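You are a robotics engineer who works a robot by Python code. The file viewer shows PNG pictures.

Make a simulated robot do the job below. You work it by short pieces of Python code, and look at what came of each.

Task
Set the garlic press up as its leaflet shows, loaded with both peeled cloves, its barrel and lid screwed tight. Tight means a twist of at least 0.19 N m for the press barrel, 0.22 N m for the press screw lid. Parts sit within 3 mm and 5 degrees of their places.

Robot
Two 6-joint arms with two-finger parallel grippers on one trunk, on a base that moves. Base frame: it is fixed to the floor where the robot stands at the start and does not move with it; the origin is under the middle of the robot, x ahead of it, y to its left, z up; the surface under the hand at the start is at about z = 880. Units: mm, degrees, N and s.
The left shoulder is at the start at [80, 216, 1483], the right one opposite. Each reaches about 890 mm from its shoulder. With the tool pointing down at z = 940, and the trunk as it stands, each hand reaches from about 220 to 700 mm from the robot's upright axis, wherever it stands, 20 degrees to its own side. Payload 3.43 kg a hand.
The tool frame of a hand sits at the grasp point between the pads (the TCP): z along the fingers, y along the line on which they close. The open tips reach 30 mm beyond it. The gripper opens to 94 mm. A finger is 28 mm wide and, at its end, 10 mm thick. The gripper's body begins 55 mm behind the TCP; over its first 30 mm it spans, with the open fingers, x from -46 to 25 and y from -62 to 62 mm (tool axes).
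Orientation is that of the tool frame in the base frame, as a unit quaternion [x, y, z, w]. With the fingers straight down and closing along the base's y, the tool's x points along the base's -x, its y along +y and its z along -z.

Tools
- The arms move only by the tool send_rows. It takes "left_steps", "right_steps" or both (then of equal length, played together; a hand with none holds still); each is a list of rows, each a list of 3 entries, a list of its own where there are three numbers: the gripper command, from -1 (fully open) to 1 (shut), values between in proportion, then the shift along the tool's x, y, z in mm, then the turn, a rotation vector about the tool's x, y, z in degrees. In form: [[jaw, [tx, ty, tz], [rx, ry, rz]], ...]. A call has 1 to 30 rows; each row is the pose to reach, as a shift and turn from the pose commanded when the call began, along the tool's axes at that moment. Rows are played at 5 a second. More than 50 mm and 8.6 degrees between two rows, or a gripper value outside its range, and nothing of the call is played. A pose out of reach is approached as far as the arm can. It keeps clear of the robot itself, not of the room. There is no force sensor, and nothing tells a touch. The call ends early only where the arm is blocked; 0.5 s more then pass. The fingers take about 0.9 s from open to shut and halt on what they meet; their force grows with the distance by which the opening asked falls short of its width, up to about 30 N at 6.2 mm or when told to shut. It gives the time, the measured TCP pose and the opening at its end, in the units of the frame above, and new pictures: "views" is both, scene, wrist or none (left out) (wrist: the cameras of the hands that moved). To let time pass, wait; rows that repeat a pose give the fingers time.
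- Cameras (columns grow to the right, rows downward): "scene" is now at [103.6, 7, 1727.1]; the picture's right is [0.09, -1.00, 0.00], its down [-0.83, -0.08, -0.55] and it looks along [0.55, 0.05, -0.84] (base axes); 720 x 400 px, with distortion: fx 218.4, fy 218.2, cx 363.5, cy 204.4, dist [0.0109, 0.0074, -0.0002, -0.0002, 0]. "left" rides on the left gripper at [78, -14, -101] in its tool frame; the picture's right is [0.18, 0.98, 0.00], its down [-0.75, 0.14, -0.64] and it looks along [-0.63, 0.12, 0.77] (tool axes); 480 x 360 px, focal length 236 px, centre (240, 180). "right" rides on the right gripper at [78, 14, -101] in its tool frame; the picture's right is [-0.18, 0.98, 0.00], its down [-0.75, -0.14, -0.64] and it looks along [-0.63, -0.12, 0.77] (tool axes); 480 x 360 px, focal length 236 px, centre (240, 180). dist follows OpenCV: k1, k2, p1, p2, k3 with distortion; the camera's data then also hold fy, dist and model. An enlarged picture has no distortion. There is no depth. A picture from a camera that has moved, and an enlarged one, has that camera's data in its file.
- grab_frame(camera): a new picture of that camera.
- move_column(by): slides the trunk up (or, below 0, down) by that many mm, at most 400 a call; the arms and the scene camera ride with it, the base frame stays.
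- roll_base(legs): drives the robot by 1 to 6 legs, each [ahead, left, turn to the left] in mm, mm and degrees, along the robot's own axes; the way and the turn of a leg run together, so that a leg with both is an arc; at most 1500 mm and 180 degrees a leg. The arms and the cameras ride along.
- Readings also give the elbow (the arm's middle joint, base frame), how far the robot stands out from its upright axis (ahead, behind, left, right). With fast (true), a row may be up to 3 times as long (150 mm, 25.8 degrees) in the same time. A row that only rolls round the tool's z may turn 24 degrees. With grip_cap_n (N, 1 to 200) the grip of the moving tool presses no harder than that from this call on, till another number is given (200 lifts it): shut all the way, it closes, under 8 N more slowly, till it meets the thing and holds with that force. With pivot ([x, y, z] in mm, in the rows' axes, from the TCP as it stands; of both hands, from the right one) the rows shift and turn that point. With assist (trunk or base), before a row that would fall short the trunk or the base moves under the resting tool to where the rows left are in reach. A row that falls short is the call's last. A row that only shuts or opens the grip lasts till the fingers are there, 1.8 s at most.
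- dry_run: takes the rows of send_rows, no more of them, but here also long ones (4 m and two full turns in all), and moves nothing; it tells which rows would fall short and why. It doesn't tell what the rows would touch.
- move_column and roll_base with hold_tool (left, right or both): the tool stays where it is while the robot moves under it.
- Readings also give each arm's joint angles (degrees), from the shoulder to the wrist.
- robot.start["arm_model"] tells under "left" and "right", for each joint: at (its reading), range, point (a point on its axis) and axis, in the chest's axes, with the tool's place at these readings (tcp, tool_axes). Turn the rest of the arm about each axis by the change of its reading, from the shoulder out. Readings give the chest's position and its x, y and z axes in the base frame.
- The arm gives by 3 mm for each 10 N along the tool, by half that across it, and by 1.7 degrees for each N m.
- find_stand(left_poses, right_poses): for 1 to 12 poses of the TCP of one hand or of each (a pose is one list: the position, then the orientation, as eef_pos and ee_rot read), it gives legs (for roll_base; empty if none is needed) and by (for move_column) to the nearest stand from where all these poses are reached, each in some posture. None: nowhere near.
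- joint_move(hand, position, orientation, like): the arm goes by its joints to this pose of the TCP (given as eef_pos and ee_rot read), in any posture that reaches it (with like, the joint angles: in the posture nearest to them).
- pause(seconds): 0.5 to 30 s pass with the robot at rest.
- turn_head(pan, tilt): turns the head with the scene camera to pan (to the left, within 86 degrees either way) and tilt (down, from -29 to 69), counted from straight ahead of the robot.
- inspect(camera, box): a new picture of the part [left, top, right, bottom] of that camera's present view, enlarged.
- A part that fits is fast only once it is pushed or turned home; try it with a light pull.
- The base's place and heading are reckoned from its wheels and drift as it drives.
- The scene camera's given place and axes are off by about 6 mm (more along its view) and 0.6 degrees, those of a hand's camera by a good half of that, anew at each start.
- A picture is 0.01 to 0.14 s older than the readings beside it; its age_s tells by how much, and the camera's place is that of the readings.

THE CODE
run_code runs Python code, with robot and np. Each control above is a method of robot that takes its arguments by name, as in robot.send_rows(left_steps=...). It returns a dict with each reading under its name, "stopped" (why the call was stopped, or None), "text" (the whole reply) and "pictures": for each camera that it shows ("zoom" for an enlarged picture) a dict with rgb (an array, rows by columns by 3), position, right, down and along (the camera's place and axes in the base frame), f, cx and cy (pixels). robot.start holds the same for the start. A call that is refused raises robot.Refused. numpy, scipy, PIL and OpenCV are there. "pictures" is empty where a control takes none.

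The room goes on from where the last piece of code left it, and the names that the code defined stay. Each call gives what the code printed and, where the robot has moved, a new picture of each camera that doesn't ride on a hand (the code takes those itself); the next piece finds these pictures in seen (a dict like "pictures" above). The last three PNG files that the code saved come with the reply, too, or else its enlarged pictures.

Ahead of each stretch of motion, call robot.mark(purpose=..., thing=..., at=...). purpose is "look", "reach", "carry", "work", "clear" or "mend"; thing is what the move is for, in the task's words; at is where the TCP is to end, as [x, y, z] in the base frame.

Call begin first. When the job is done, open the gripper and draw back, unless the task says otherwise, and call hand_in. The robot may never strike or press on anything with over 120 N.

Request:
begin()

```text
The code runs in /workdir/runs/start0.
time_s: 0.0
left_eef_pos: [431.9, 440.0, 1000.4]
left_ee_rot: [0.0, 1.0, 0.0, 0.0]
left_finger_gap: 94.0
left_joint angles: [32.5, 11.0, 0.0, 98.5, 0.0, -109.5, -32.5]
left_elbow: [168.9, 272.8, 1132.6]
right_eef_pos: [637.8, -42.0, 1146.0]
right_ee_rot: [0.0, 1.0, 0.0, 0.001]
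right_finger_gap: 94.0
right_joint angles: [-17.3, 44.5, 0.0, 70.8, 0.0, -115.2, 17.3]
right_elbow: [348.5, -133.3, 1248.7]
trunk travel left (down, up): [-814.0, 26.0]
robot x, y, heading: [1.5, -2.1, 0.1]
stands out: [687.0, 332.0, 502.0, 304.0]
chest position: [0.6, -1.0, 1482.4]
chest axes: [[1.0, 0.0, -0.0003], [0.0, 1.0, -0.0001], [0.0003, 0.0001, 1.0]]
head pan, tilt: [5.4, 56.8]
at 0 s; pictures: scene
```

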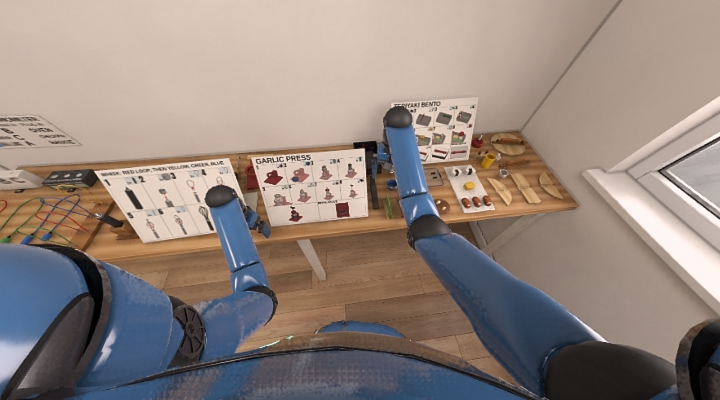

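```python
print(robot.start.keys())
for k,v in robot.start.items():
    if k not in('pictures','text'): print(k,v)
from PIL import Image
def save(p,name,scale=1):
    im=Image.fromarray(p['rgb'])
    if scale!=1: im=im.resize((int(im.width*scale),int(im.height*scale)),Image.LANCZOS)
    im.save(name)
r=robot.inspect(camera='scene',box=[245,140,375,230])
print({k:v for k,v in r['pictures']['zoom'].items() if k!='rgb'}, r['pictures']['zoom']['rgb'].shape)
save(r['pictures']['zoom'],'z1.png')
r=robot.inspect(camera='scene',box=[345,120,465,230]);save(r['pictures']['zoom'],'z2.png')
r=robot.grab_frame(camera='right');save(r['pictures']['right'],'z3.png',2)
```

```text
dict_keys(['stopped', 'text', 'time_s', 'left_eef_pos', 'left_ee_rot', 'left_finger_gap', 'left_joint angles', 'left_elbow', 'right_eef_pos', 'right_ee_rot', 'right_finger_gap', 'right_joint angles', 'right_elbow', 'trunk travel left (down, up)', 'robot x, y, heading', 'stands out', 'chest position', 'chest axes', 'head pan, tilt', 'pictures', 'arm_model'])
stopped None
time_s 0.0
left_eef_pos [431.9, 440.0, 1000.4]
left_ee_rot [0.0, 1.0, 0.0, 0.0]
left_finger_gap 94.0
left_joint angles [32.5, 11.0, 0.0, 98.5, 0.0, -109.5, -32.5]
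left_elbow [168.9, 272.8, 1132.6]
right_eef_pos [637.8, -42.0, 1146.0]
right_ee_rot [0.0, 1.0, 0.0, 0.001]
right_finger_gap 94.0
right_joint angles [-17.3, 44.5, 0.0, 70.8, 0.0, -115.2, 17.3]
right_elbow [348.5, -133.3, 1248.7]
trunk travel left (down, up) [-814.0, 26.0]
robot x, y, heading [1.5, -2.1, 0.1]
stands out [687.0, 332.0, 502.0, 304.0]
chest position [0.6, -1.0, 1482.4]
chest axes [[1.0, 0.0, -0.0003], [0.0, 1.0, -0.0001], [0.0003, 0.0001, 1.0]]
head pan, tilt [5.4, 56.8]
arm_model {'left': {'at': [32.52, 11.03, 0.0, 98.46, 0.0, -109.48, -32.52], 'range': [[-107.0, 107.0], [-66.0, 124.0], [0.0, 0.0], [2.0, 147.0], [-164.0, 164.0], [-115.0, 115.0], [-172.0, 172.0]], 'point': [[79.6, 215.5, 102.1], [79.6, 215.5, 0.2], [97.2, 226.7, -106.5], [168.8, 272.3, -348.4], [260.0, 330.5, -349.3], [431.6, 439.9, -277.3], [431.6, 439.9, -347.3]], 'axis': [[-0.0003, -0.0001, 1.0], [0.5377, -0.8432, 0.0001], [0.0, 0.0, 0.0], [0.5377, -0.8432, 0.0001], [-0.7948, -0.5068, -0.3338], [0.5377, -0.8432, 0.0], [-0.0003, -0.0001, 1.0]], 'slides': [False, False, False, False, False, False, False], 'tcp': [431.7, 440.0, -482.3], 'tool_axes': [[-1.0, 0.0, -0.0003], [0.0, 1.0, 0.0001], [0.0003, 0.0001, -1.0]]}, 'right': {'at': [-17.34, 44.48, 0.0, 70.79, -0.01, -115.16, 17.31], 'range': [[-107.0, 107.0], [-66.0, 124.0], [0.0, 0.0], [2.0, 147.0], [-164.0, 164.0], [-115.0, 115.0], [-172.0, 172.0]], 'point': [[79.6, -215.8, 102.1], [79.6, -215.8, 0.2], [152.4, -193.1, -77.3], [347.3, -132.2, -232.4], [450.1, -100.1, -222.4], [636.5, -41.9, -130.2], [636.6, -41.9, -200.2]], 'axis': [[0.0003, 0.0001, -1.0], [0.298, -0.9546, 0.0], [0.0, 0.0, 0.0], [0.298, -0.9546, 0.0], [0.8631, 0.2694, 0.4272], [0.2979, -0.9546, 0.0002], [0.0021, 0.0005, -1.0]], 'slides': [False, False, False, False, False,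 False, False], 'tcp': [636.9, -41.8, -335.2], 'tool_axes': [[-1.0, -0.0004, -0.0021], [-0.0004, 1.0, 0.0005], [0.0021, 0.0005, -1.0]]}}
{'position': array([ 103.6,    7. , 1727.1]), 'right': array([ 9.340e-02, -9.956e-01,  1.000e-04]), 'down': array([-0.8329, -0.0782, -0.5479]), 'along': array([ 0.5456,  0.0511, -0.8365]), 'f': 967.6, 'cx': 595.9, 'cy': 285.1, 'age_s': 0.042} (399, 720, 3)
at 0 s; pictures: z1.png, z2.png, z3.png
```

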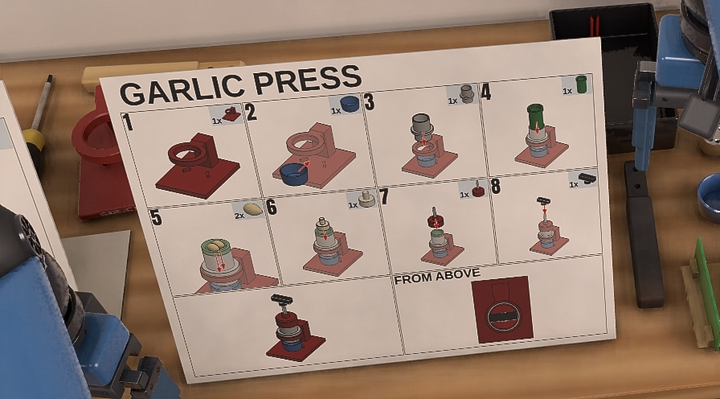

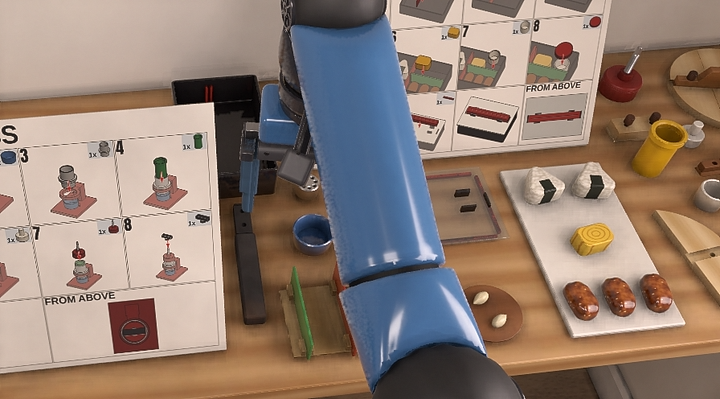

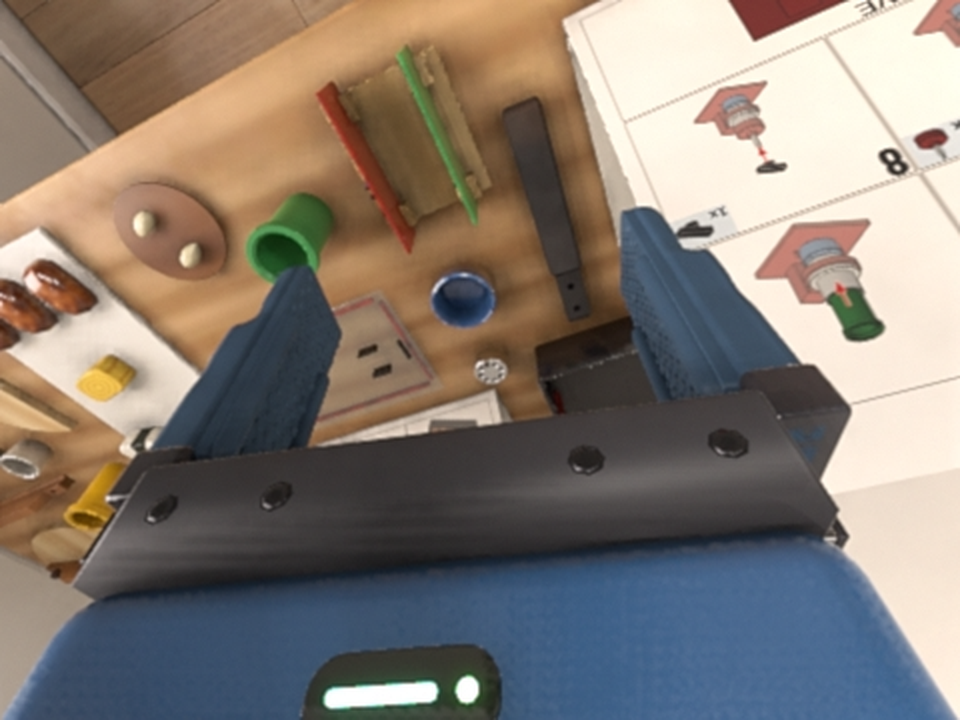

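```python
def zoom(cam,box,name):
    r=robot.inspect(camera=cam,box=box); p=r['pictures']['zoom']; save(p,name); return p
zoom('scene',[252,157,312,192],'z1.png')
zoom('scene',[305,152,367,187],'z2.png')
zoom('scene',[258,185,318,225],'z3.png')
```

```text
at 0 s; pictures: z1.png, z2.png, z3.png
```

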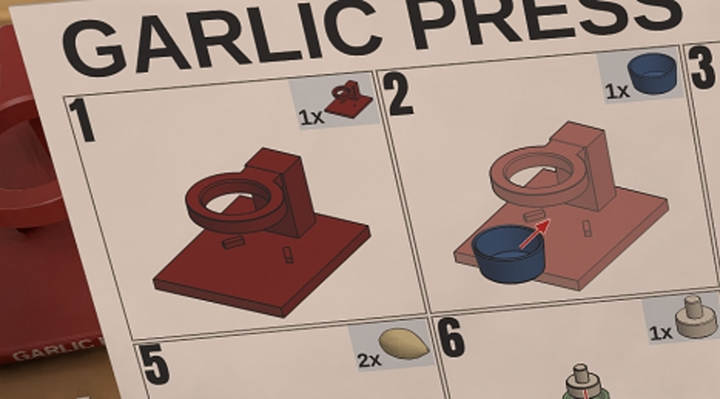

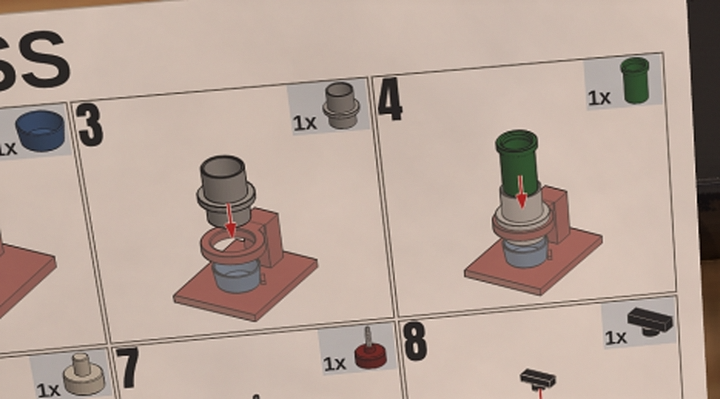

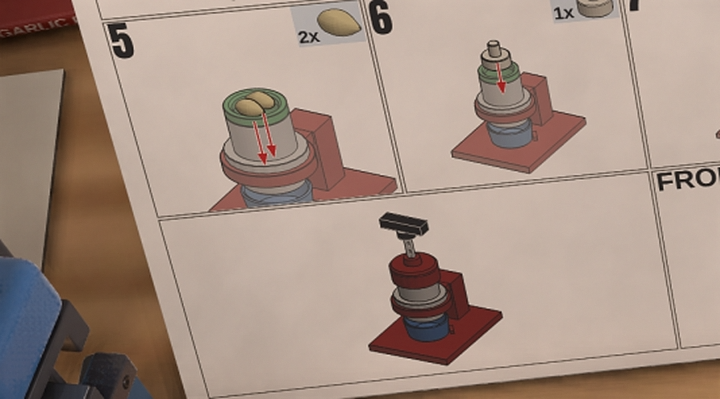

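```python
zoom('scene',[308,180,370,220],'z1.png')
zoom('scene',[455,125,585,220],'z2.png')
zoom('scene',[0,150,130,260],'z3.png')
```

```text
at 0 s; pictures: z1.png, z2.png, z3.png
```

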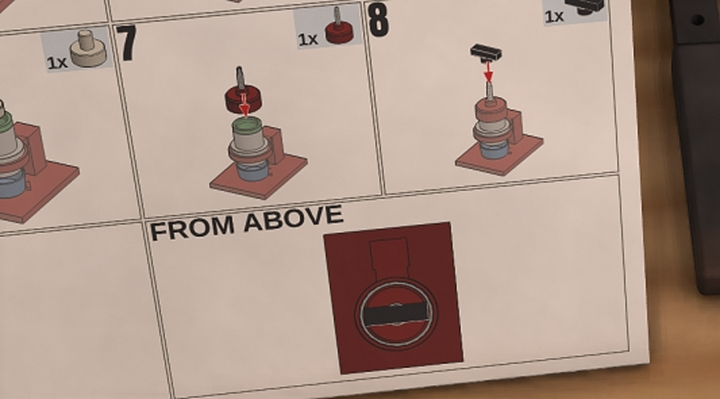

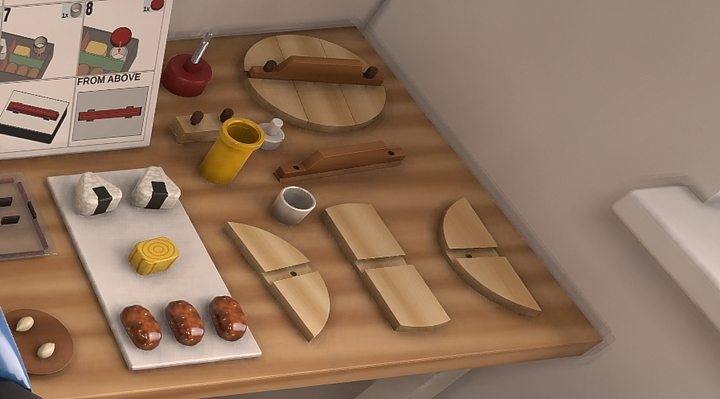

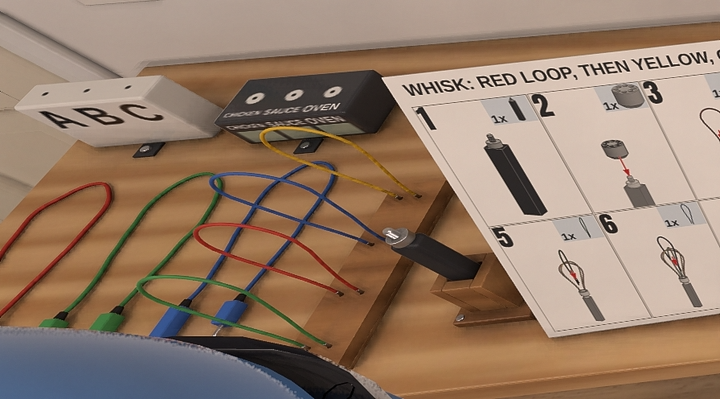

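```python
zoom('scene',[215,140,295,230],'z1.png')
r=robot.grab_frame(camera='left');save(r['pictures']['left'],'z2.png',2); print({k:v for k,v in r['pictures']['left'].items() if k!='rgb'})
r=robot.grab_frame(camera='scene');save(r['pictures']['scene'],'z3.png',2); S0=r['pictures']['scene']; print({k:v for k,v in S0.items() if k!='rgb'})
```

```text
{'position': array([ 353.8,  425.5, 1101.9]), 'right': array([-1.842e-01,  9.829e-01, -3.000e-04]), 'down': array([0.7536, 0.1414, 0.642 ]), 'along': array([ 0.631 ,  0.118 , -0.7667]), 'f': 235.9, 'cx': 240.0, 'cy': 180.0, 'age_s': 0.04}
{'position': array([ 103.6,    7. , 1727.1]), 'right': array([ 9.340e-02, -9.956e-01,  1.000e-04]), 'down': array([-0.8329, -0.0782, -0.5479]), 'along': array([ 0.5456,  0.0511, -0.8365]), 'f': 218.4, 'cx': 363.5, 'cy': 204.4, 'fy': 218.2, 'dist': array([ 0.0109,  0.0074, -0.0002, -0.0002,  0.    ]), 'model': 'radial', 'age_s': 0.042}
at 0 s; pictures: z1.png, z2.png, z3.png
```

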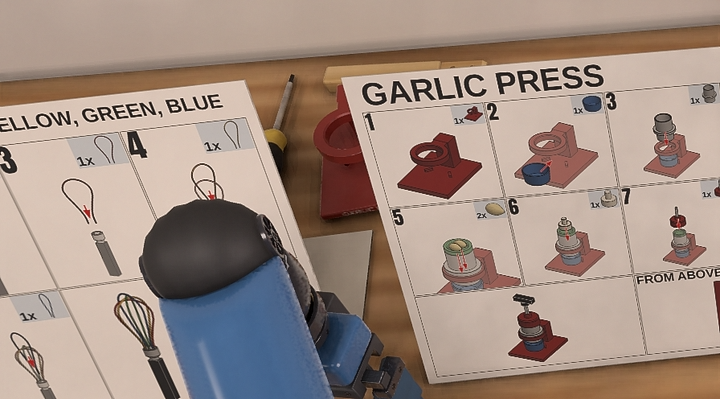

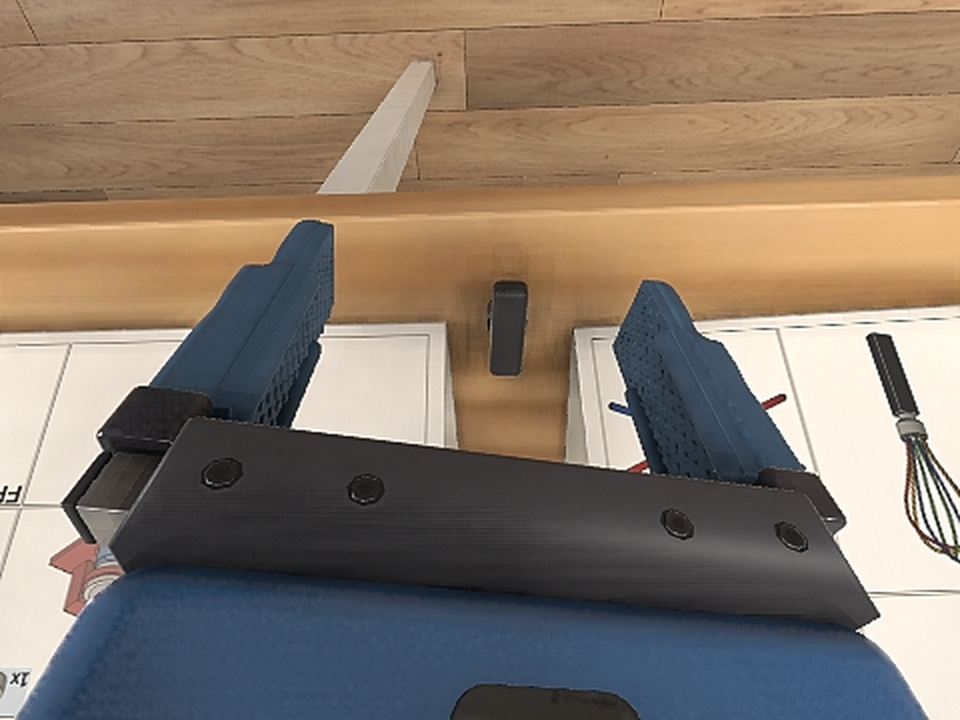

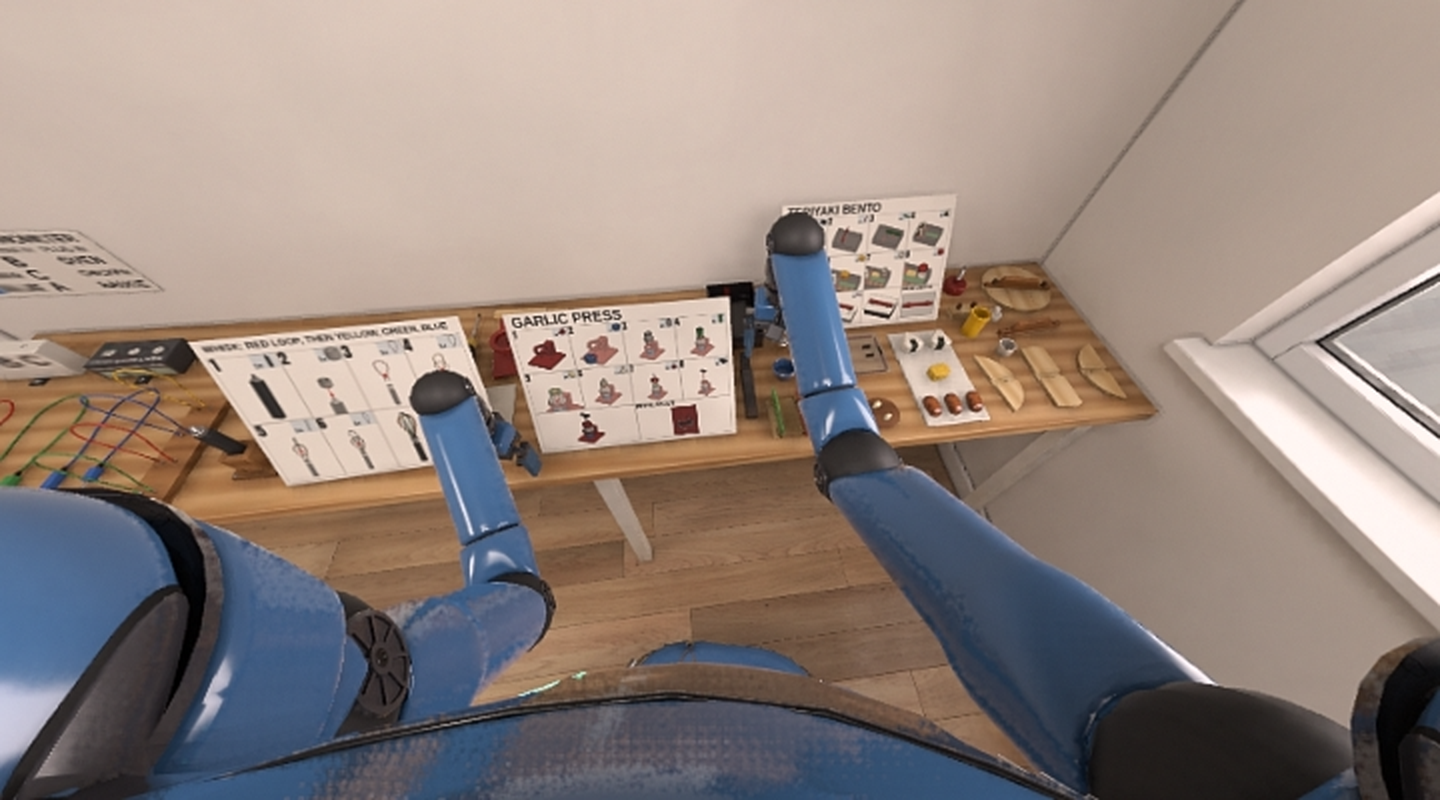

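```python
import cv2
from scipy.spatial.transform import Rotation as R
np.set_printoptions(precision=1,suppress=True)
def ray(p,u,v):
    if 'dist' in p and p.get('dist') is not None:
        K=np.array([[p['f'],0,p['cx']],[0,p.get('fy',p['f']),p['cy']],[0,0,1.]])
        x,y=cv2.undistortPoints(np.array([[[u,v]]],float),K,np.array(p['dist']))[0,0]
    else:
        x=(u-p['cx'])/p['f'];y=(v-p['cy'])/p.get('fy',p['f'])
    d=np.array(p['along'])+x*np.array(p['right'])+y*np.array(p['down'])
    return np.array(p['position'],float),d/np.linalg.norm(d)
def onz(p,u,v,z=880):
    o,d=ray(p,u,v); return o+d*(z-o[2])/d[2]
def proj(p,X):
    X=np.atleast_2d(X)-p['position']
    c=np.stack([X@p['right'],X@p['down'],X@p['along']],1)
    x=c[:,0]/c[:,2];y=c[:,1]/c[:,2]
    if p.get('dist') is not None:
        k1,k2,p1,p2,k3=p['dist'];r2=x*x+y*y;s=1+k1*r2+k2*r2*r2+k3*r2**3
        x,y=x*s+2*p1*x*y+p2*(r2+2*x*x),y*s+p1*(r2+2*y*y)+2*p2*x*y
    return np.stack([p['cx']+p['f']*x,p['cy']+p.get('fy',p['f'])*y],1)
def tri(*obs):
    A=np.zeros((3,3));b=np.zeros(3);L=[]
    for p,u,v in obs:
        o,d=ray(p,u,v);M=np.eye(3)-np.outer(d,d);A+=M;b+=M@o;L.append((o,M))
    X=np.linalg.solve(A,b); return X,[round(float(np.linalg.norm(M@(X-o))),1) for o,M in L]
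for n,(u,v) in dict(cup=(784,372),stand=(502,376),lid=(954,288),yellow=(970,330),plunger=(997,316),whitecup=(1006,350),saucer=(884,411),leafBL=(544,451),leafBR=(736,433),tableFR=(1158,411),tableBR=(1042,263),tableF=(600,475),whiskBR=(440,465),whiskBL=(288,485),back=(490,310)).items():
    print(n,onz(S0,u/2,v/2))
Rr=robot.grab_frame(camera='right')['pictures']['right']
L0=robot.grab_frame(camera='left')['pictures']['left']
zR1=zoom('right',[40,60,280,240],'z1.png')
zR2=zoom('right',[0,190,120,310],'z2.png')
zL1=zoom('left',[205,120,305,220],'z3.png')
```

```text
cup [776.7 -70.4 880. ]
stand [699.9 611.6 880. ]
lid [1121.1 -539.8  880. ]
yellow [ 961.1 -551.3  880. ]
plunger [1019.3 -632.9  880. ]
whitecup [ 898.9 -626.7  880. ]
saucer [ 683.9 -302.6  880. ]
leafBL [509.5 444.8 880. ]
leafBR [593.5  32.7 880. ]
tableFR [ 741.5 -917.6  880. ]
tableBR [1251.6 -813.3  880. ]
tableF [465.  309.5 880. ]
whiskBR [456.7 652.5 880. ]
whiskBL [386.3 935.2 880. ]
back [914.6 727.1 880. ]
at 0 s; pictures: z1.png, z2.png, z3.png
```

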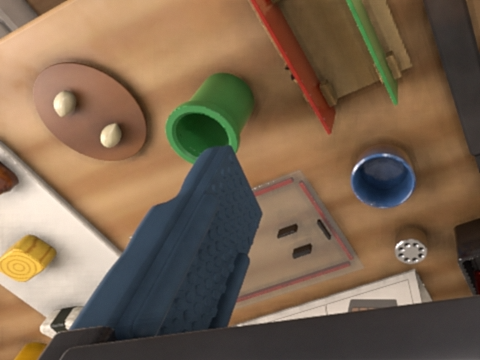

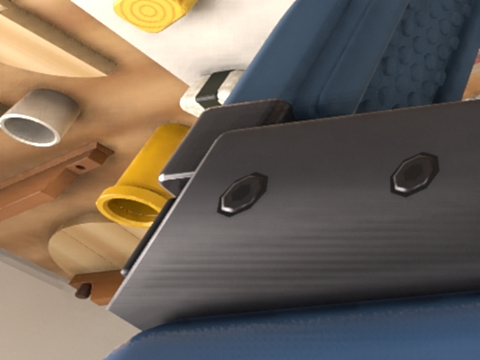

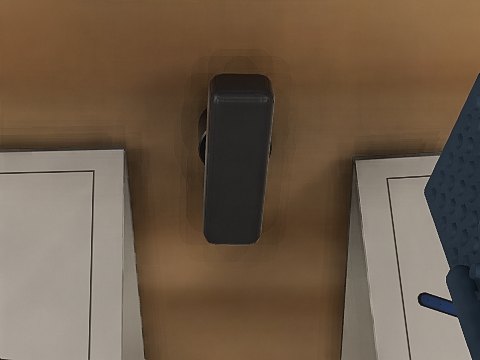

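```python
print({k:v for k,v in zL1.items() if k!='rgb'})
print('handle',onz(zL1,240,100,905),onz(zL1,232,243,905),onz(zL1,240,100,895),onz(zL1,232,243,895))
zS=zoom('scene',[245,140,375,230],'z1.png')
zS2=zoom('scene',[345,120,465,230],'z2.png')
print('leaf BL',tri((zS,188,383),(zL1,124,150)))
print('leaf BR',tri((zS,616,338),(Rr,282,10)))
print('cup rim',tri((zS2,313,231),(zR1,383,180)))
print('clove1',tri((zS2,480,298),(zR1,111,134)))
print('clove2',tri((zS2,499,321),(zR1,64,102)))
print('green top',tri((zS2,293,267),(Rr,237.5,111)))
print('knife',tri((zS2,255,322),(Rr,260.5,52)))
zS3=zoom('scene',[455,125,585,220],'z3.png')
print('wc',tri((zS3,295,199),(zR2,28,130)))
print('yellow',tri((zS3,243,132),(zR2,135,208)))
for z in (1000,1050,1100,1130,1160):
    print(z,onz(zS,100,78,z),onz(zS,600,38,z))
```

```text
{'position': array([ 353.8,  425.5, 1101.9]), 'right': array([-0.2,  1. , -0. ]), 'down': array([0.8, 0.1, 0.6]), 'along': array([ 0.6,  0.1, -0.8]), 'f': 849.4, 'cx': 186.0, 'cy': 216.0, 'age_s': 0.04}
handle [472.8 462.6 905. ] [524.  471.9 905. ] [478.8 464.5 895. ] [532.6 474.2 895. ]
leaf BL (array([492.8, 433.5, 906.5]), [1.0, 1.0])
leaf BR (array([597.6,  27.9, 871.9]), [5.1, 5.1])
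cup rim (array([756. , -71.2, 926.7]), [6.2, 6.2])
clove1 (array([ 687.2, -280.4,  904.5]), [4.0, 4.0])
clove2 (array([ 657.1, -302. ,  901.7]), [4.4, 4.4])
green top (array([698.6, -49. , 920.3]), [6.7, 6.7])
knife (array([640.2,  -5.6, 873.2]), [5.4, 5.4])
wc (array([ 879.6, -601.4,  922.3]), [2.5, 2.5])
yellow (array([ 944.4, -540.2,  956.5]), [0.1, 0.1])
1000 [ 786.9  591.4 1000. ] [ 895.5   76.8 1000. ]
1050 [ 740.   551.2 1050. ] [ 841.1   72.  1050. ]
1100 [ 693.  511. 1100.] [ 786.6   67.2 1100. ]
1130 [ 664.8  486.9 1130. ] [ 753.9   64.3 1130. ]
1160 [ 636.6  462.8 1160. ] [ 721.3   61.4 1160. ]
at 0 s; pictures: z1.png, z2.png, z3.png
```

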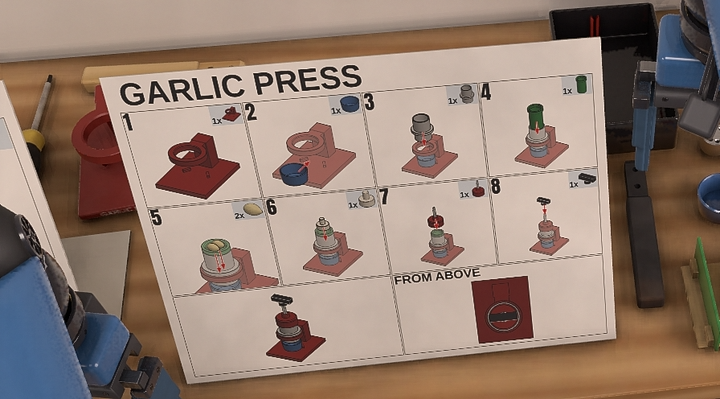

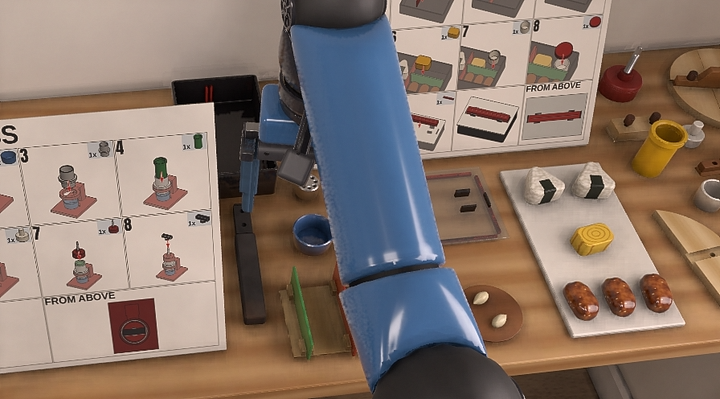

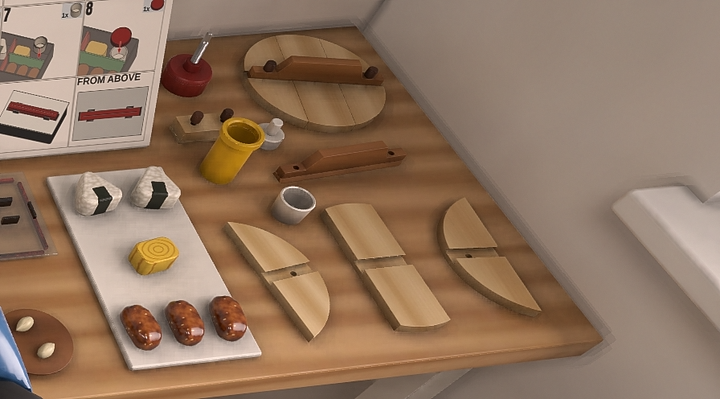

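```python
zSt=zoom('scene',[232,152,272,202],'z1.png')
zLid=zoom('scene',[465,130,515,180],'z2.png')
zz=zoom('scene',[280,200,440,345],'z3.png')
for z in (0,100,200,300,400,600,800): print(z,onz(S0,360,322,z))
print('whisk BR',onz(zL1,355,158,885),'garlic BL',onz(zL1,124,150,885))
```

```text
0 [251.4  45.1   0. ]
100 [242.8  42.9 100. ]
200 [234.3  40.7 200. ]
300 [225.7  38.5 300. ]
400 [217.2  36.3 400. ]
600 [200.   31.9 600. ]
800 [182.9  27.4 800. ]
whisk BR [499.1 506.8 885. ] garlic BL [509.4 434.9 885. ]
at 0 s; pictures: z1.png, z2.png, z3.png
```

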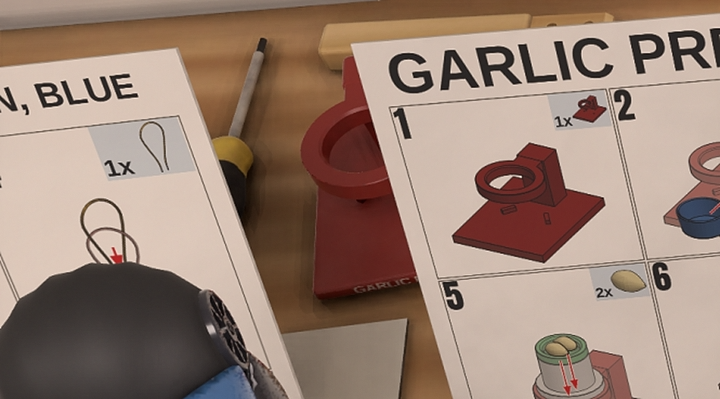

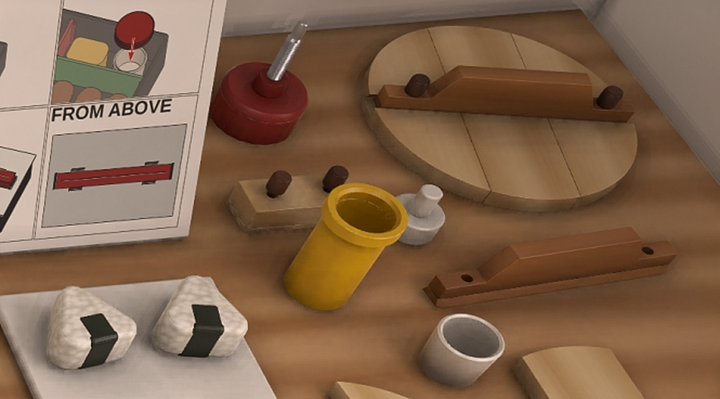

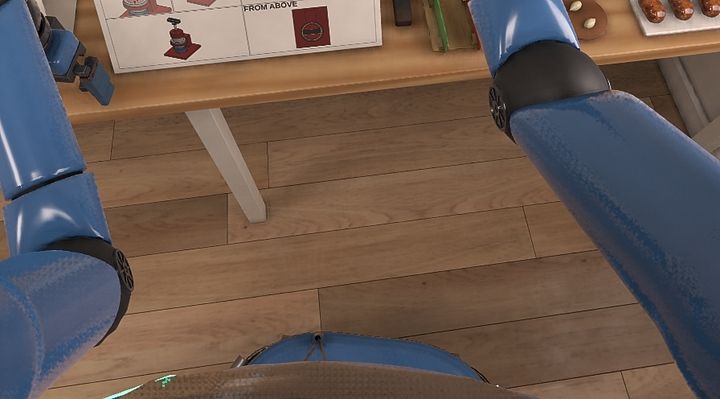

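```python
e1=onz(S0,1150/2,411/2);e2=onz(S0,300,236.5);e3=onz(S0,110,259)
print(e1,e2,e3)
for a,b in((e1,e2),(e2,e3)): print(np.degrees(np.arctan2(-(b-a)[0],(b-a)[1])))
TH=np.radians(12)
def uv(X):
    X=np.array(X,float);return np.array([X[0]*np.cos(TH)+X[1]*np.sin(TH),-X[0]*np.sin(TH)+X[1]*np.cos(TH),X[2]])
def xy(U):
    U=np.array(U,float);return np.array([U[0]*np.cos(TH)-U[1]*np.sin(TH),U[0]*np.sin(TH)+U[1]*np.cos(TH),U[2]])
for n,X in dict(e1=e1,e2=e2,e3=e3,leg=onz(zz,256,222,0),standFL=onz(zSt,314,292,892),standF2=onz(zSt,415,276,892),standL=onz(zSt,318,200,892),ring=onz(zSt,352,143,960),col=onz(zSt,345,58,975),wTR=onz(zSt,177,48,1150),gTL=onz(zSt,352,43,1150),gTR=onz(zS,600,38,1150),back=onz(zSt,280,12,880),wBR=[499.1,506.8,885],gBL=[509.4,434.9,885],gBR=[593,33,880],plate1=onz(zSt,408,319,882),plate2=onz(zSt,280,334,882),
  cup=[760,-71,880],sleeve=onz(zR1,225,100),clove=[687,-280,890],lid=onz(zLid,259,115,885),plunger=onz(zLid,420,228,885),bentoBR=onz(zLid,190,240,880),handle=[500,467,905]).items():
    print(n,np.array(X),uv(X))
```

```text
[ 739.9 -900.2  880. ] [469.5 310.6 880. ] [ 310.7 1016.3  880. ]
12.589732946535964
12.677353440414807
e1 [ 739.9 -900.2  880. ] [  536.6 -1034.4   880. ]
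e2 [469.5 310.6 880. ] [523.8 206.2 880. ]
e3 [ 310.7 1016.3  880. ] [515.3 929.5 880. ]
leg [503.7 362.1   0. ] [568.  249.5   0. ]
standFL [685.5 623.7 892. ] [800.2 467.6 892. ]
standF2 [703.  567.7 892. ] [805.6 409.1 892. ]
standL [755.4 648.9 892. ] [873.8 477.7 892. ]
ring [746.3 593.5 960. ] [853.4 425.4 960. ]
col [798.7 611.4 975. ] [908.4 431.9 975. ]
wTR [ 635.9  549.9 1150. ] [ 736.4  405.7 1150. ]
gTL [ 646.5  471.1 1150. ] [ 730.3  326.4 1150. ]
gTR [ 732.2   62.4 1150. ] [ 729.1  -91.2 1150. ]
back [924.5 748.3 880. ] [1059.9  539.8  880. ]
wBR [499.1 506.8 885. ] [593.6 392.  885. ]
gBL [509.4 434.9 885. ] [588.7 319.5 885. ]
gBR [593  33 880] [586.9 -91.  880. ]
plate1 [678. 567. 882.] [781.1 413.7 882. ]
plate2 [660.1 639.2 882. ] [778.6 488.  882. ]
cup [760 -71 880] [ 728.6 -227.5  880. ]
sleeve [ 689.6 -194.6  880. ] [ 634.1 -333.7  880. ]
clove [ 687 -280  890] [ 613.8 -416.7  890. ]
lid [1111.3 -536.8  885. ] [ 975.4 -756.1  885. ]
plunger [1008.9 -623.1  885. ] [ 857.3 -819.3  885. ]
bentoBR [ 988.5 -471.   880. ] [ 868.9 -666.2  880. ]
handle [500 467 905] [586.2 352.8 905. ]
at 0 s; pictures: none, as the robot has not moved
```

```python
TH=np.radians(12.6)
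AM=robot.start['arm_model']
def fk(hand,q,chest=None,all=False):
    m=AM[hand];Rm=np.eye(3);t=np.zeros(3);pts=[];axs=[]
    for i in range(7):
        p=np.array(m['point'][i]);a=np.array(m['axis'][i],float)
        pts.append(Rm@p+t);axs.append(Rm@a)
        if np.linalg.norm(a)<.5: continue
        Ri=R.from_rotvec(a/np.linalg.norm(a)*np.radians(q[i]-m['at'][i])).as_matrix()
        t=t+Rm@(p-Ri@p);Rm=Rm@Ri
    P=Rm@np.array(m['tcp'])+t;Q=Rm@np.array(m['tool_axes']).T
    pts=np.array(pts)
    if chest is not None:
        c,A=chest;P=c+A@P;Q=A@Q;pts=c+pts@A.T
    return (P,Q,pts) if all else (P,Q)
def chest_of(r): return np.array(r['chest position']),np.array(r['chest axes']).T
ST=robot.start
from PIL import ImageDraw
for hand,box,nm in(('right',[360,95,560,330],'z1.png'),('left',[170,170,330,360],'z2.png')):
    z=robot.inspect(camera='scene',box=box)['pictures']['zoom']
    P,Q,pts=fk(hand,ST[hand+'_joint angles'],chest_of(ST),True)
    im=Image.fromarray(z['rgb']).resize((1440,798));d=ImageDraw.Draw(im)
    al=np.vstack([pts,P]);pp=proj(z,al)*2
    d.line([tuple(x) for x in pp],fill='red')
    for X,x in zip(al,pp):
        r=40*z['f']/((X-z['position'])@z['along'])*2
        d.ellipse([x[0]-r,x[1]-r,x[0]+r,x[1]+r],outline='yellow')
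    im.save(nm)
```

```text
at 0 s; pictures: z1.png, z2.png
```

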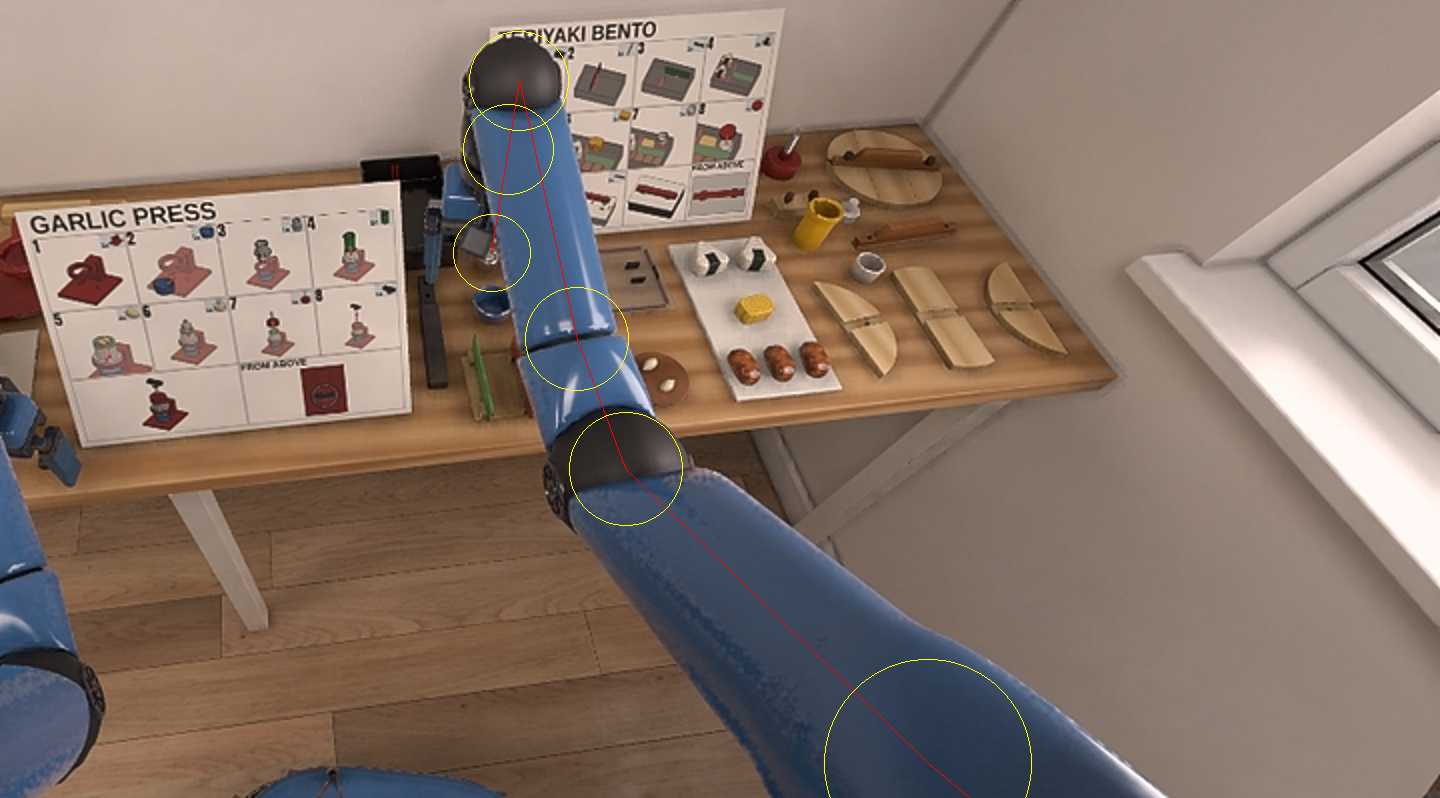

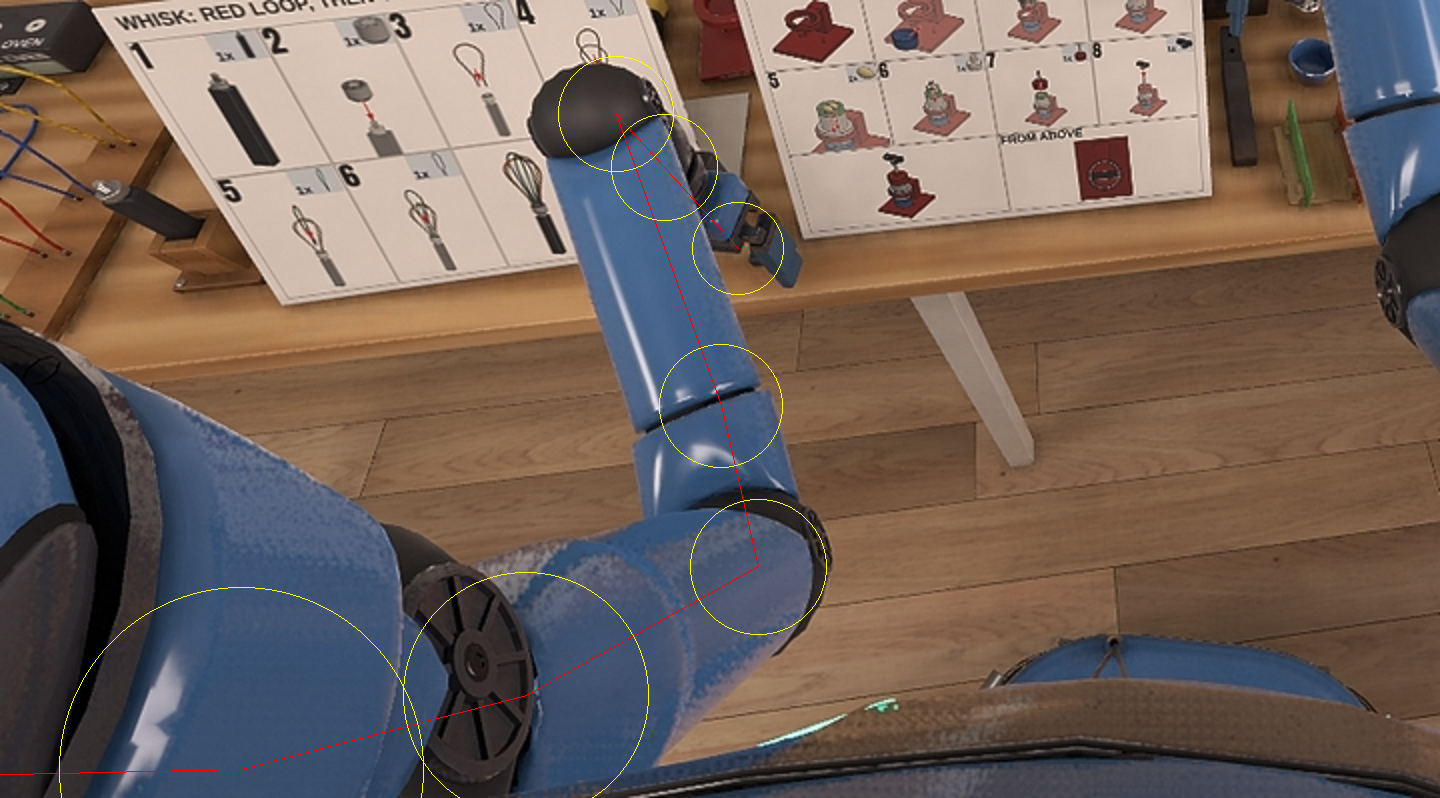

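```python
lib='''
from scipy.spatial.transform import Slerp, RotationSpline
from scipy.interpolate import CubicSpline, PchipInterpolator
from scipy.optimize import least_squares
RD=np.array([[-1,0,0],[0,1,0],[0,0,-1.]])
def Rz(d): return R.from_euler('z',d,degrees=True).as_matrix()
RT=Rz(np.degrees(TH))
def ori(yaw,tilt=0,tdir=0):
    """table frame: camera looks toward heading yaw; fingers lean by tilt toward heading tdir. returns base frame matrix"""
    ax=np.array([np.sin(np.radians(tdir)),-np.cos(np.radians(tdir)),0])
    return RT@R.from_rotvec(ax*np.radians(tilt)).as_matrix()@Rz(yaw)@RD
def upd(r):
    global ST
    ST=r
    if r.get('stopped'): print('STOPPED',r['stopped'])
    return r
def pose(h): return np.array(ST[h+'_eef_pos'],float),R.from_quat(ST[h+'_ee_rot']).as_matrix()
JI=[0,1,3,4,5,6]
def ik(h,P,Q,chest,q0):
    rg=np.array(AM[h]['range'])[JI]
    def f(x):
        q=np.zeros(7);q[JI]=x;p,r=fk(h,q,chest)
        return np.r_[p-P,300*R.from_matrix(r@Q.T).as_rotvec()]
    x0=np.clip(np.array(q0,float)[JI],rg[:,0]+1e-3,rg[:,1]-1e-3)
    s=least_squares(f,x0,bounds=(rg[:,0],rg[:,1]),max_nfev=40,xtol=1e-5,ftol=1e-6)
    q=np.zeros(7);q[JI]=s.x
    return q,float(np.linalg.norm(s.fun))
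def chest_at(u,v,hd,z=1508):
    return xy([u,v,z]),RT@Rz(hd)
def base_uv():
    x,y,h=ST['robot x, y, heading'];U=uv([x,y,0]);return np.array([U[0],U[1],h-np.degrees(TH)])
def leg_to(u,v,hd,frm=None):
    """one arc leg (robot axes at leg start) from frm to the goal"""
    b=base_uv() if frm is None else np.array(frm,float)
    d=Rz(-b[2])@np.array([u-b[0],v-b[1],0]);return [float(d[0]),float(d[1]),float(hd-b[2])]
LEAF=[dict(u0=590,u1=733,v0=-98,v1=321,z1=1152),dict(u0=596,u1=740,v0=392,v1=815,z1=1152),dict(u0=862,u1=1005,v0=-675,v1=-255,z1=1152)]
def leafdist(U):
    U=np.atleast_2d(U);out=np.full(len(U),1e9)
    for L in LEAF:
        a=np.array([L['u0'],880.]);b=np.array([L['u1'],L['z1']]);e=b-a
        t=np.clip(((U[:,[0,2]]-a)@e)/(e@e),0,1);d2=((U[:,[0,2]]-a-t[:,None]*e)**2).sum(1)
        dv=np.maximum(0,np.maximum(L['v0']-U[:,1],U[:,1]-L['v1']))
        out=np.minimum(out,np.sqrt(d2+dv**2))
    return out
def uvs(X): return np.atleast_2d(X)@RT
def handpts(h,P,Q,gap=94):
    s=1 if h=='right' else -1
    L=[]
    for z in np.arange(-55,31,14.1):
        for x in(-14,14):
            for y in(gap/2,gap/2+10+(30-z)*0.12): L+=[[x,y,z],[x,-y,z]]
    for z in(-55,-70,-85,-105,-125):
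        for x in(-46,-10,25):
            for y in(-62,-30,0,30,62): L.append([x,y,z])
    for x in(55,75,98):
        for y in(-22,0,22):
            for z in(-95,-110,-128): L.append([x,y+14*s,z])
    return P+np.array(L)@Q.T
def clear(h,q,chest,gap=94):
    P,Q,pts=fk(h,q,chest,True)
    seg=lambda a,b,n=24:a+np.linspace(0,1,n)[:,None]*(b-a)
    fa=leafdist(uvs(np.vstack([seg(pts[4],pts[5]),seg(pts[3],pts[4],8)]))).min()-38
    wr=leafdist(uvs(seg(pts[5],P-Q[:,2]*110,8))).min()-42
    ua=leafdist(uvs(seg(pts[1],pts[3]))).min()-55
    hd=leafdist(uvs(handpts(h,P,Q,gap))).min()
    return np.array([ua,fa,wr,hd])
def mkpath(P0,Q0,j0,wps,step=42,astep=7.8,rstep=None,n=None,ease=True):
    """wps: list of (P,Q,jaw). smooth path; returns list of (P,Q,jaw)"""
    Ps=np.array([P0]+[w[0] for w in wps],float);Qs=R.from_matrix(np.array([Q0]+[w[1] for w in wps]));J=np.array([j0]+[w[2] for w in wps],float)
    d=[max(np.linalg.norm(Ps[i+1]-Ps[i])/step,np.degrees((Qs[i].inv()*Qs[i+1]).magnitude())/astep,0.3) for i in range(len(wps))]
    s=np.r_[0,np.cumsum(d)]
    fp=PchipInterpolator(s,Ps) if len(wps)>1 else (lambda t:Ps[0]+(np.atleast_1d(t)/s[-1])[:,None]*(Ps[1]-Ps[0]))
    fq=Slerp(s,Qs)
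    tt=np.linspace(0,s[-1],400);pp=fp(tt);qq=fq(tt)
    c=np.maximum(np.maximum(np.linalg.norm(np.diff(pp,axis=0),axis=1)/step,np.degrees((qq[:-1].inv()*qq[1:]).magnitude())/astep),1e-6)
    cs=np.r_[0,np.cumsum(c)]
    N=n or int(np.ceil(cs[-1]+(1.3 if ease else 0)))
    w=np.ones(N)
    if ease and N>2: w[0]=.55;w[-1]=.35;w[-2]=min(w[-2],.8)
    t=np.interp(np.cumsum(w)/w.sum()*cs[-1],cs,tt);t=np.clip(t,0,s[-1])
    return [(p,q,float(j)) for p,q,j in zip(fp(t),fq(t).as_matrix(),np.interp(t,s,J))]
def rows_of(path,P0,Q0):
    return [[float(np.clip(j,-1,1)),[float(x) for x in Q0.T@(P-P0)],[float(x) for x in R.from_matrix(Q0.T@Q).as_rotvec(degrees=True)]] for P,Q,j in path]
def jaw(g): return 1-2*g/94
JAW={'left':-1,'right':-1}
def check(h,path,chest=None,q=None,verbose=False,gap=None):
    chest=chest or chest_of(ST);q=np.array(ST[h+'_joint angles']) if q is None else q
    worst=np.full(4,1e9);we=0
    for i,(P,Q,j) in enumerate(path):
        q,e=ik(h,P,Q,chest,q);c=clear(h,q,chest,gap if gap is not None else (1-j)*47);worst=np.minimum(worst,c);we=max(we,e)
        if verbose or e>2: print(i,uv(P),q,'err %.1f'%e,c)
    print(h,'rows',len(path),'ik err %.1f'%we,'clear(ua,fa,wr,hand)',worst,'q_end',q)
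    return q
def plan(h,wps,**k):
    P0,Q0=pose(h);return mkpath(P0,Q0,JAW[h],wps,**k)
def show():
    for h in('left','right'):
        P,Q=pose(h);print(h,'uv',uv(P),'gap',ST[h+'_finger_gap'],'q',ST[h+'_joint angles'])
    print('t',ST['time_s'],'base',base_uv(),'chest z',ST['chest position'][2])
def play(left=None,right=None,**k):
    a={}
    n=max(len(left or []),len(right or []))
    for h,p in(('left',left),('right',right)):
        if p:
            p=list(p)+[p[-1]]*(n-len(p));a[h+'_steps']=rows_of(p,*pose(h));JAW[h]=p[-1][2]
    r=upd(robot.send_rows(**a,**k))
    for h,p in(('left',left),('right',right)):
        if p:
            P,Q=pose(h);print(h,'at',uv(P),'err',uv(P-p[-1][0]),'rot err %.1f'%np.degrees(R.from_matrix(Q@p[-1][1].T).magnitude()),'gap',r[h+'_finger_gap'])
    return r
def grab(cam,name=None,scale=2):
    p=robot.grab_frame(camera=cam)['pictures'][cam]
    if name: save(p,name,scale)
    return p
'''
exec(lib)
np.set_printoptions(precision=1,suppress=True,linewidth=170)
show()
# left park (robot frame = base frame now)
Ql=RT.T@ori(-105,25,-105)
pl=plan('left',[(np.array([300,330,1010.]),Ql,-1)])
check('left',pl)
Qr=RT.T@ori(85,22,70)
pr=plan('right',[(np.array([660,-150,1150.]),Qr,-1)],n=len(pl))
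check('right',pr)
print(robot.dry_run(left_steps=rows_of(pl,*pose('left')),right_steps=rows_of(pr,*pose('right')))['text'])
```

```text
left uv [ 517.5  335.2 1000.4] gap 94.0 q [32.5, 11.0, 0.0, 98.5, 0.0, -109.5, -32.5]
right uv [ 613.3 -180.1 1146. ] gap 94.0 q [-17.3, 44.5, 0.0, 70.8, 0.0, -115.2, 17.3]
t 0.0 base [  1.   -2.4 -12.5] chest z 1482.4
6 [ 449.4  300.2 1004.7] [  37.8    1.4    0.   109.8   12.7 -115.   -78.9] err 5.0 [432.1 239.5 189.9 115.3]
7 [ 439.   294.8 1005.3] [  38.4   -0.2    0.   110.6   14.2 -115.   -86. ] err 11.2 [439.6 245.5 196.3 121.3]
8 [ 428.7  289.5 1006. ] [  38.8   -1.7    0.   111.4   15.4 -115.   -93. ] err 17.8 [447.  250.9 202.4 128.1]
9 [ 418.3  284.1 1006.6] [  39.    -3.3    0.   112.1   16.4 -115.  -100. ] err 24.7 [454.6 255.7 208.2 135.8]
10 [ 407.9  278.8 1007.3] [  39.1   -4.8    0.   112.7   17.1 -115.  -106.9] err 31.8 [462.2 260.2 213.9 142. ]
11 [ 397.5  273.4 1007.9] [  39.    -6.3    0.   113.3   17.6 -115.  -113.9] err 39.0 [470.1 264.5 219.5 148.5]
12 [ 387.1  268.1 1008.6] [  38.7   -7.9    0.   114.    17.8 -115.  -120.7] err 46.2 [478.2 268.7 225.2 156.3]
13 [ 376.7  262.8 1009.2] [  38.2   -9.5    0.   114.6   17.9 -115.  -127.5] err 53.3 [486.6 273.  231.1 165.7]
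14 [ 368.4  258.5 1009.8] [  37.7  -10.8    0.   115.2   17.7 -115.  -133. ] err 58.7 [493.7 276.6 236.  174.2]
15 [ 364.8  256.6 1010. ] [  37.5  -11.4    0.   115.5   17.6 -115.  -135.3] err 61.0 [496.9 278.2 238.2 178.3]
left rows 16 ik err 61.0 clear(ua,fa,wr,hand) [391.  184.7 135.8  90.9] q_end [  37.5  -11.4    0.   115.5   17.6 -115.  -135.3]
right rows 16 ik err 0.0 clear(ua,fa,wr,hand) [379.4 211.8 140.1  76. ] q_end [   0.6   38.8    0.    79.3   21.9 -109.   -76.7]
left hand would fall short: row 7, 8, 9, 10, 11, 12, 13, 14, 15, 16 (row 7: joint 5 at its end (1 is at the shoulder); short by 4.0 mm and 2.0 degrees; no clear posture reaches the last pose from here; it does with the base 0.0 mm ahead and 200.0 to the left; it does with the tool turned by [29.0, -8.0, 0.0] degrees about the base axes; with assist the robot looks for a place from which the rows are in reach)
at 0 s; pictures: scene
```

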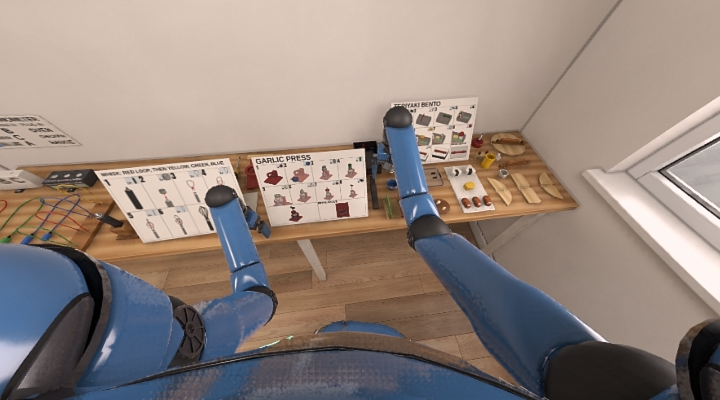

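```python
Ql=RT.T@ori(-70)
pl=plan('left',[(np.array([250,520,990.]),Ql,-1)],n=14)
check('left',pl)
pr=plan('right',[(np.array([660,-150,1150.]),Qr,-1)],n=14)
check('right',pr)
print(robot.dry_run(left_steps=rows_of(pl,*pose('left')),right_steps=rows_of(pr,*pose('right')))['text'])
for tgt in [(190,-40,0),(200,0,0),(190,-60,5)]:
    c=chest_at(*tgt,z=1482)
    P=c[0]*[1,1,0]+c[1]@np.array([660,-150,1150.]);print(tgt,uv(P))
```

```text
left rows 14 ik err 0.0 clear(ua,fa,wr,hand) [390.2 184.4 136.4  92.3] q_end [  61.     0.3    0.   109.9   -0.  -110.2 -131. ]
right rows 14 ik err 0.0 clear(ua,fa,wr,hand) [379.6 212.4 140.6  76.6] q_end [   0.6   38.8    0.    79.3   21.9 -109.   -76.7]
every row is in reach
(190, -40, 0) [ 850. -190. 1150.]
(200, 0, 0) [ 860. -150. 1150.]
(190, -60, 5) [ 860.6 -151.9 1150. ]
at 0 s; pictures: scene
```

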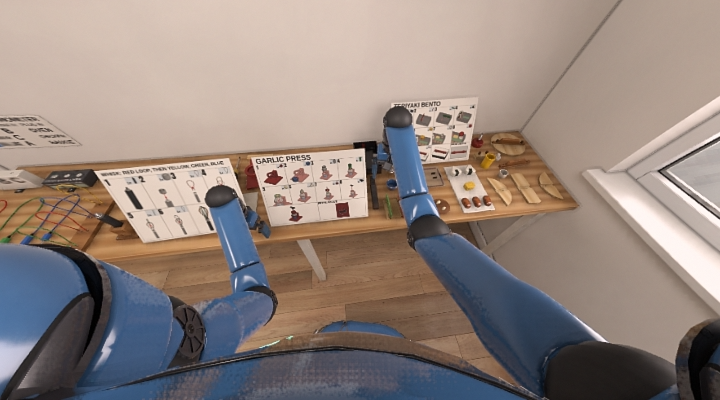

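```python
robot.mark(purpose='look',thing='press barrel and stand behind the leaflet',at=[660,-150,1150])
r=play(left=pl,right=pr)
show()
L1=grab('left','z1.png');R1=grab('right','z2.png');S1=grab('scene','z3.png')
```

```text
left at [358.2 453.7 990.1] err [0.8 0.7 0.1] rot err 0.4 gap 94.0
right at [ 610.2 -290.  1149.6] err [-1.1  0.4 -0.4] rot err 0.3 gap 94.0
left uv [358.2 453.7 990.1] gap 94.0 q [61.0, 0.2, 0.0, 110.1, 0.2, -110.4, -130.8]
right uv [ 610.2 -290.  1149.6] gap 94.0 q [0.7, 38.6, 0.0, 79.8, 22.1, -109.3, -76.9]
t 3.3 base [  1.   -2.4 -12.5] chest z 1482.4
at 3 s; pictures: scene, z1.png, z2.png, z3.png
```

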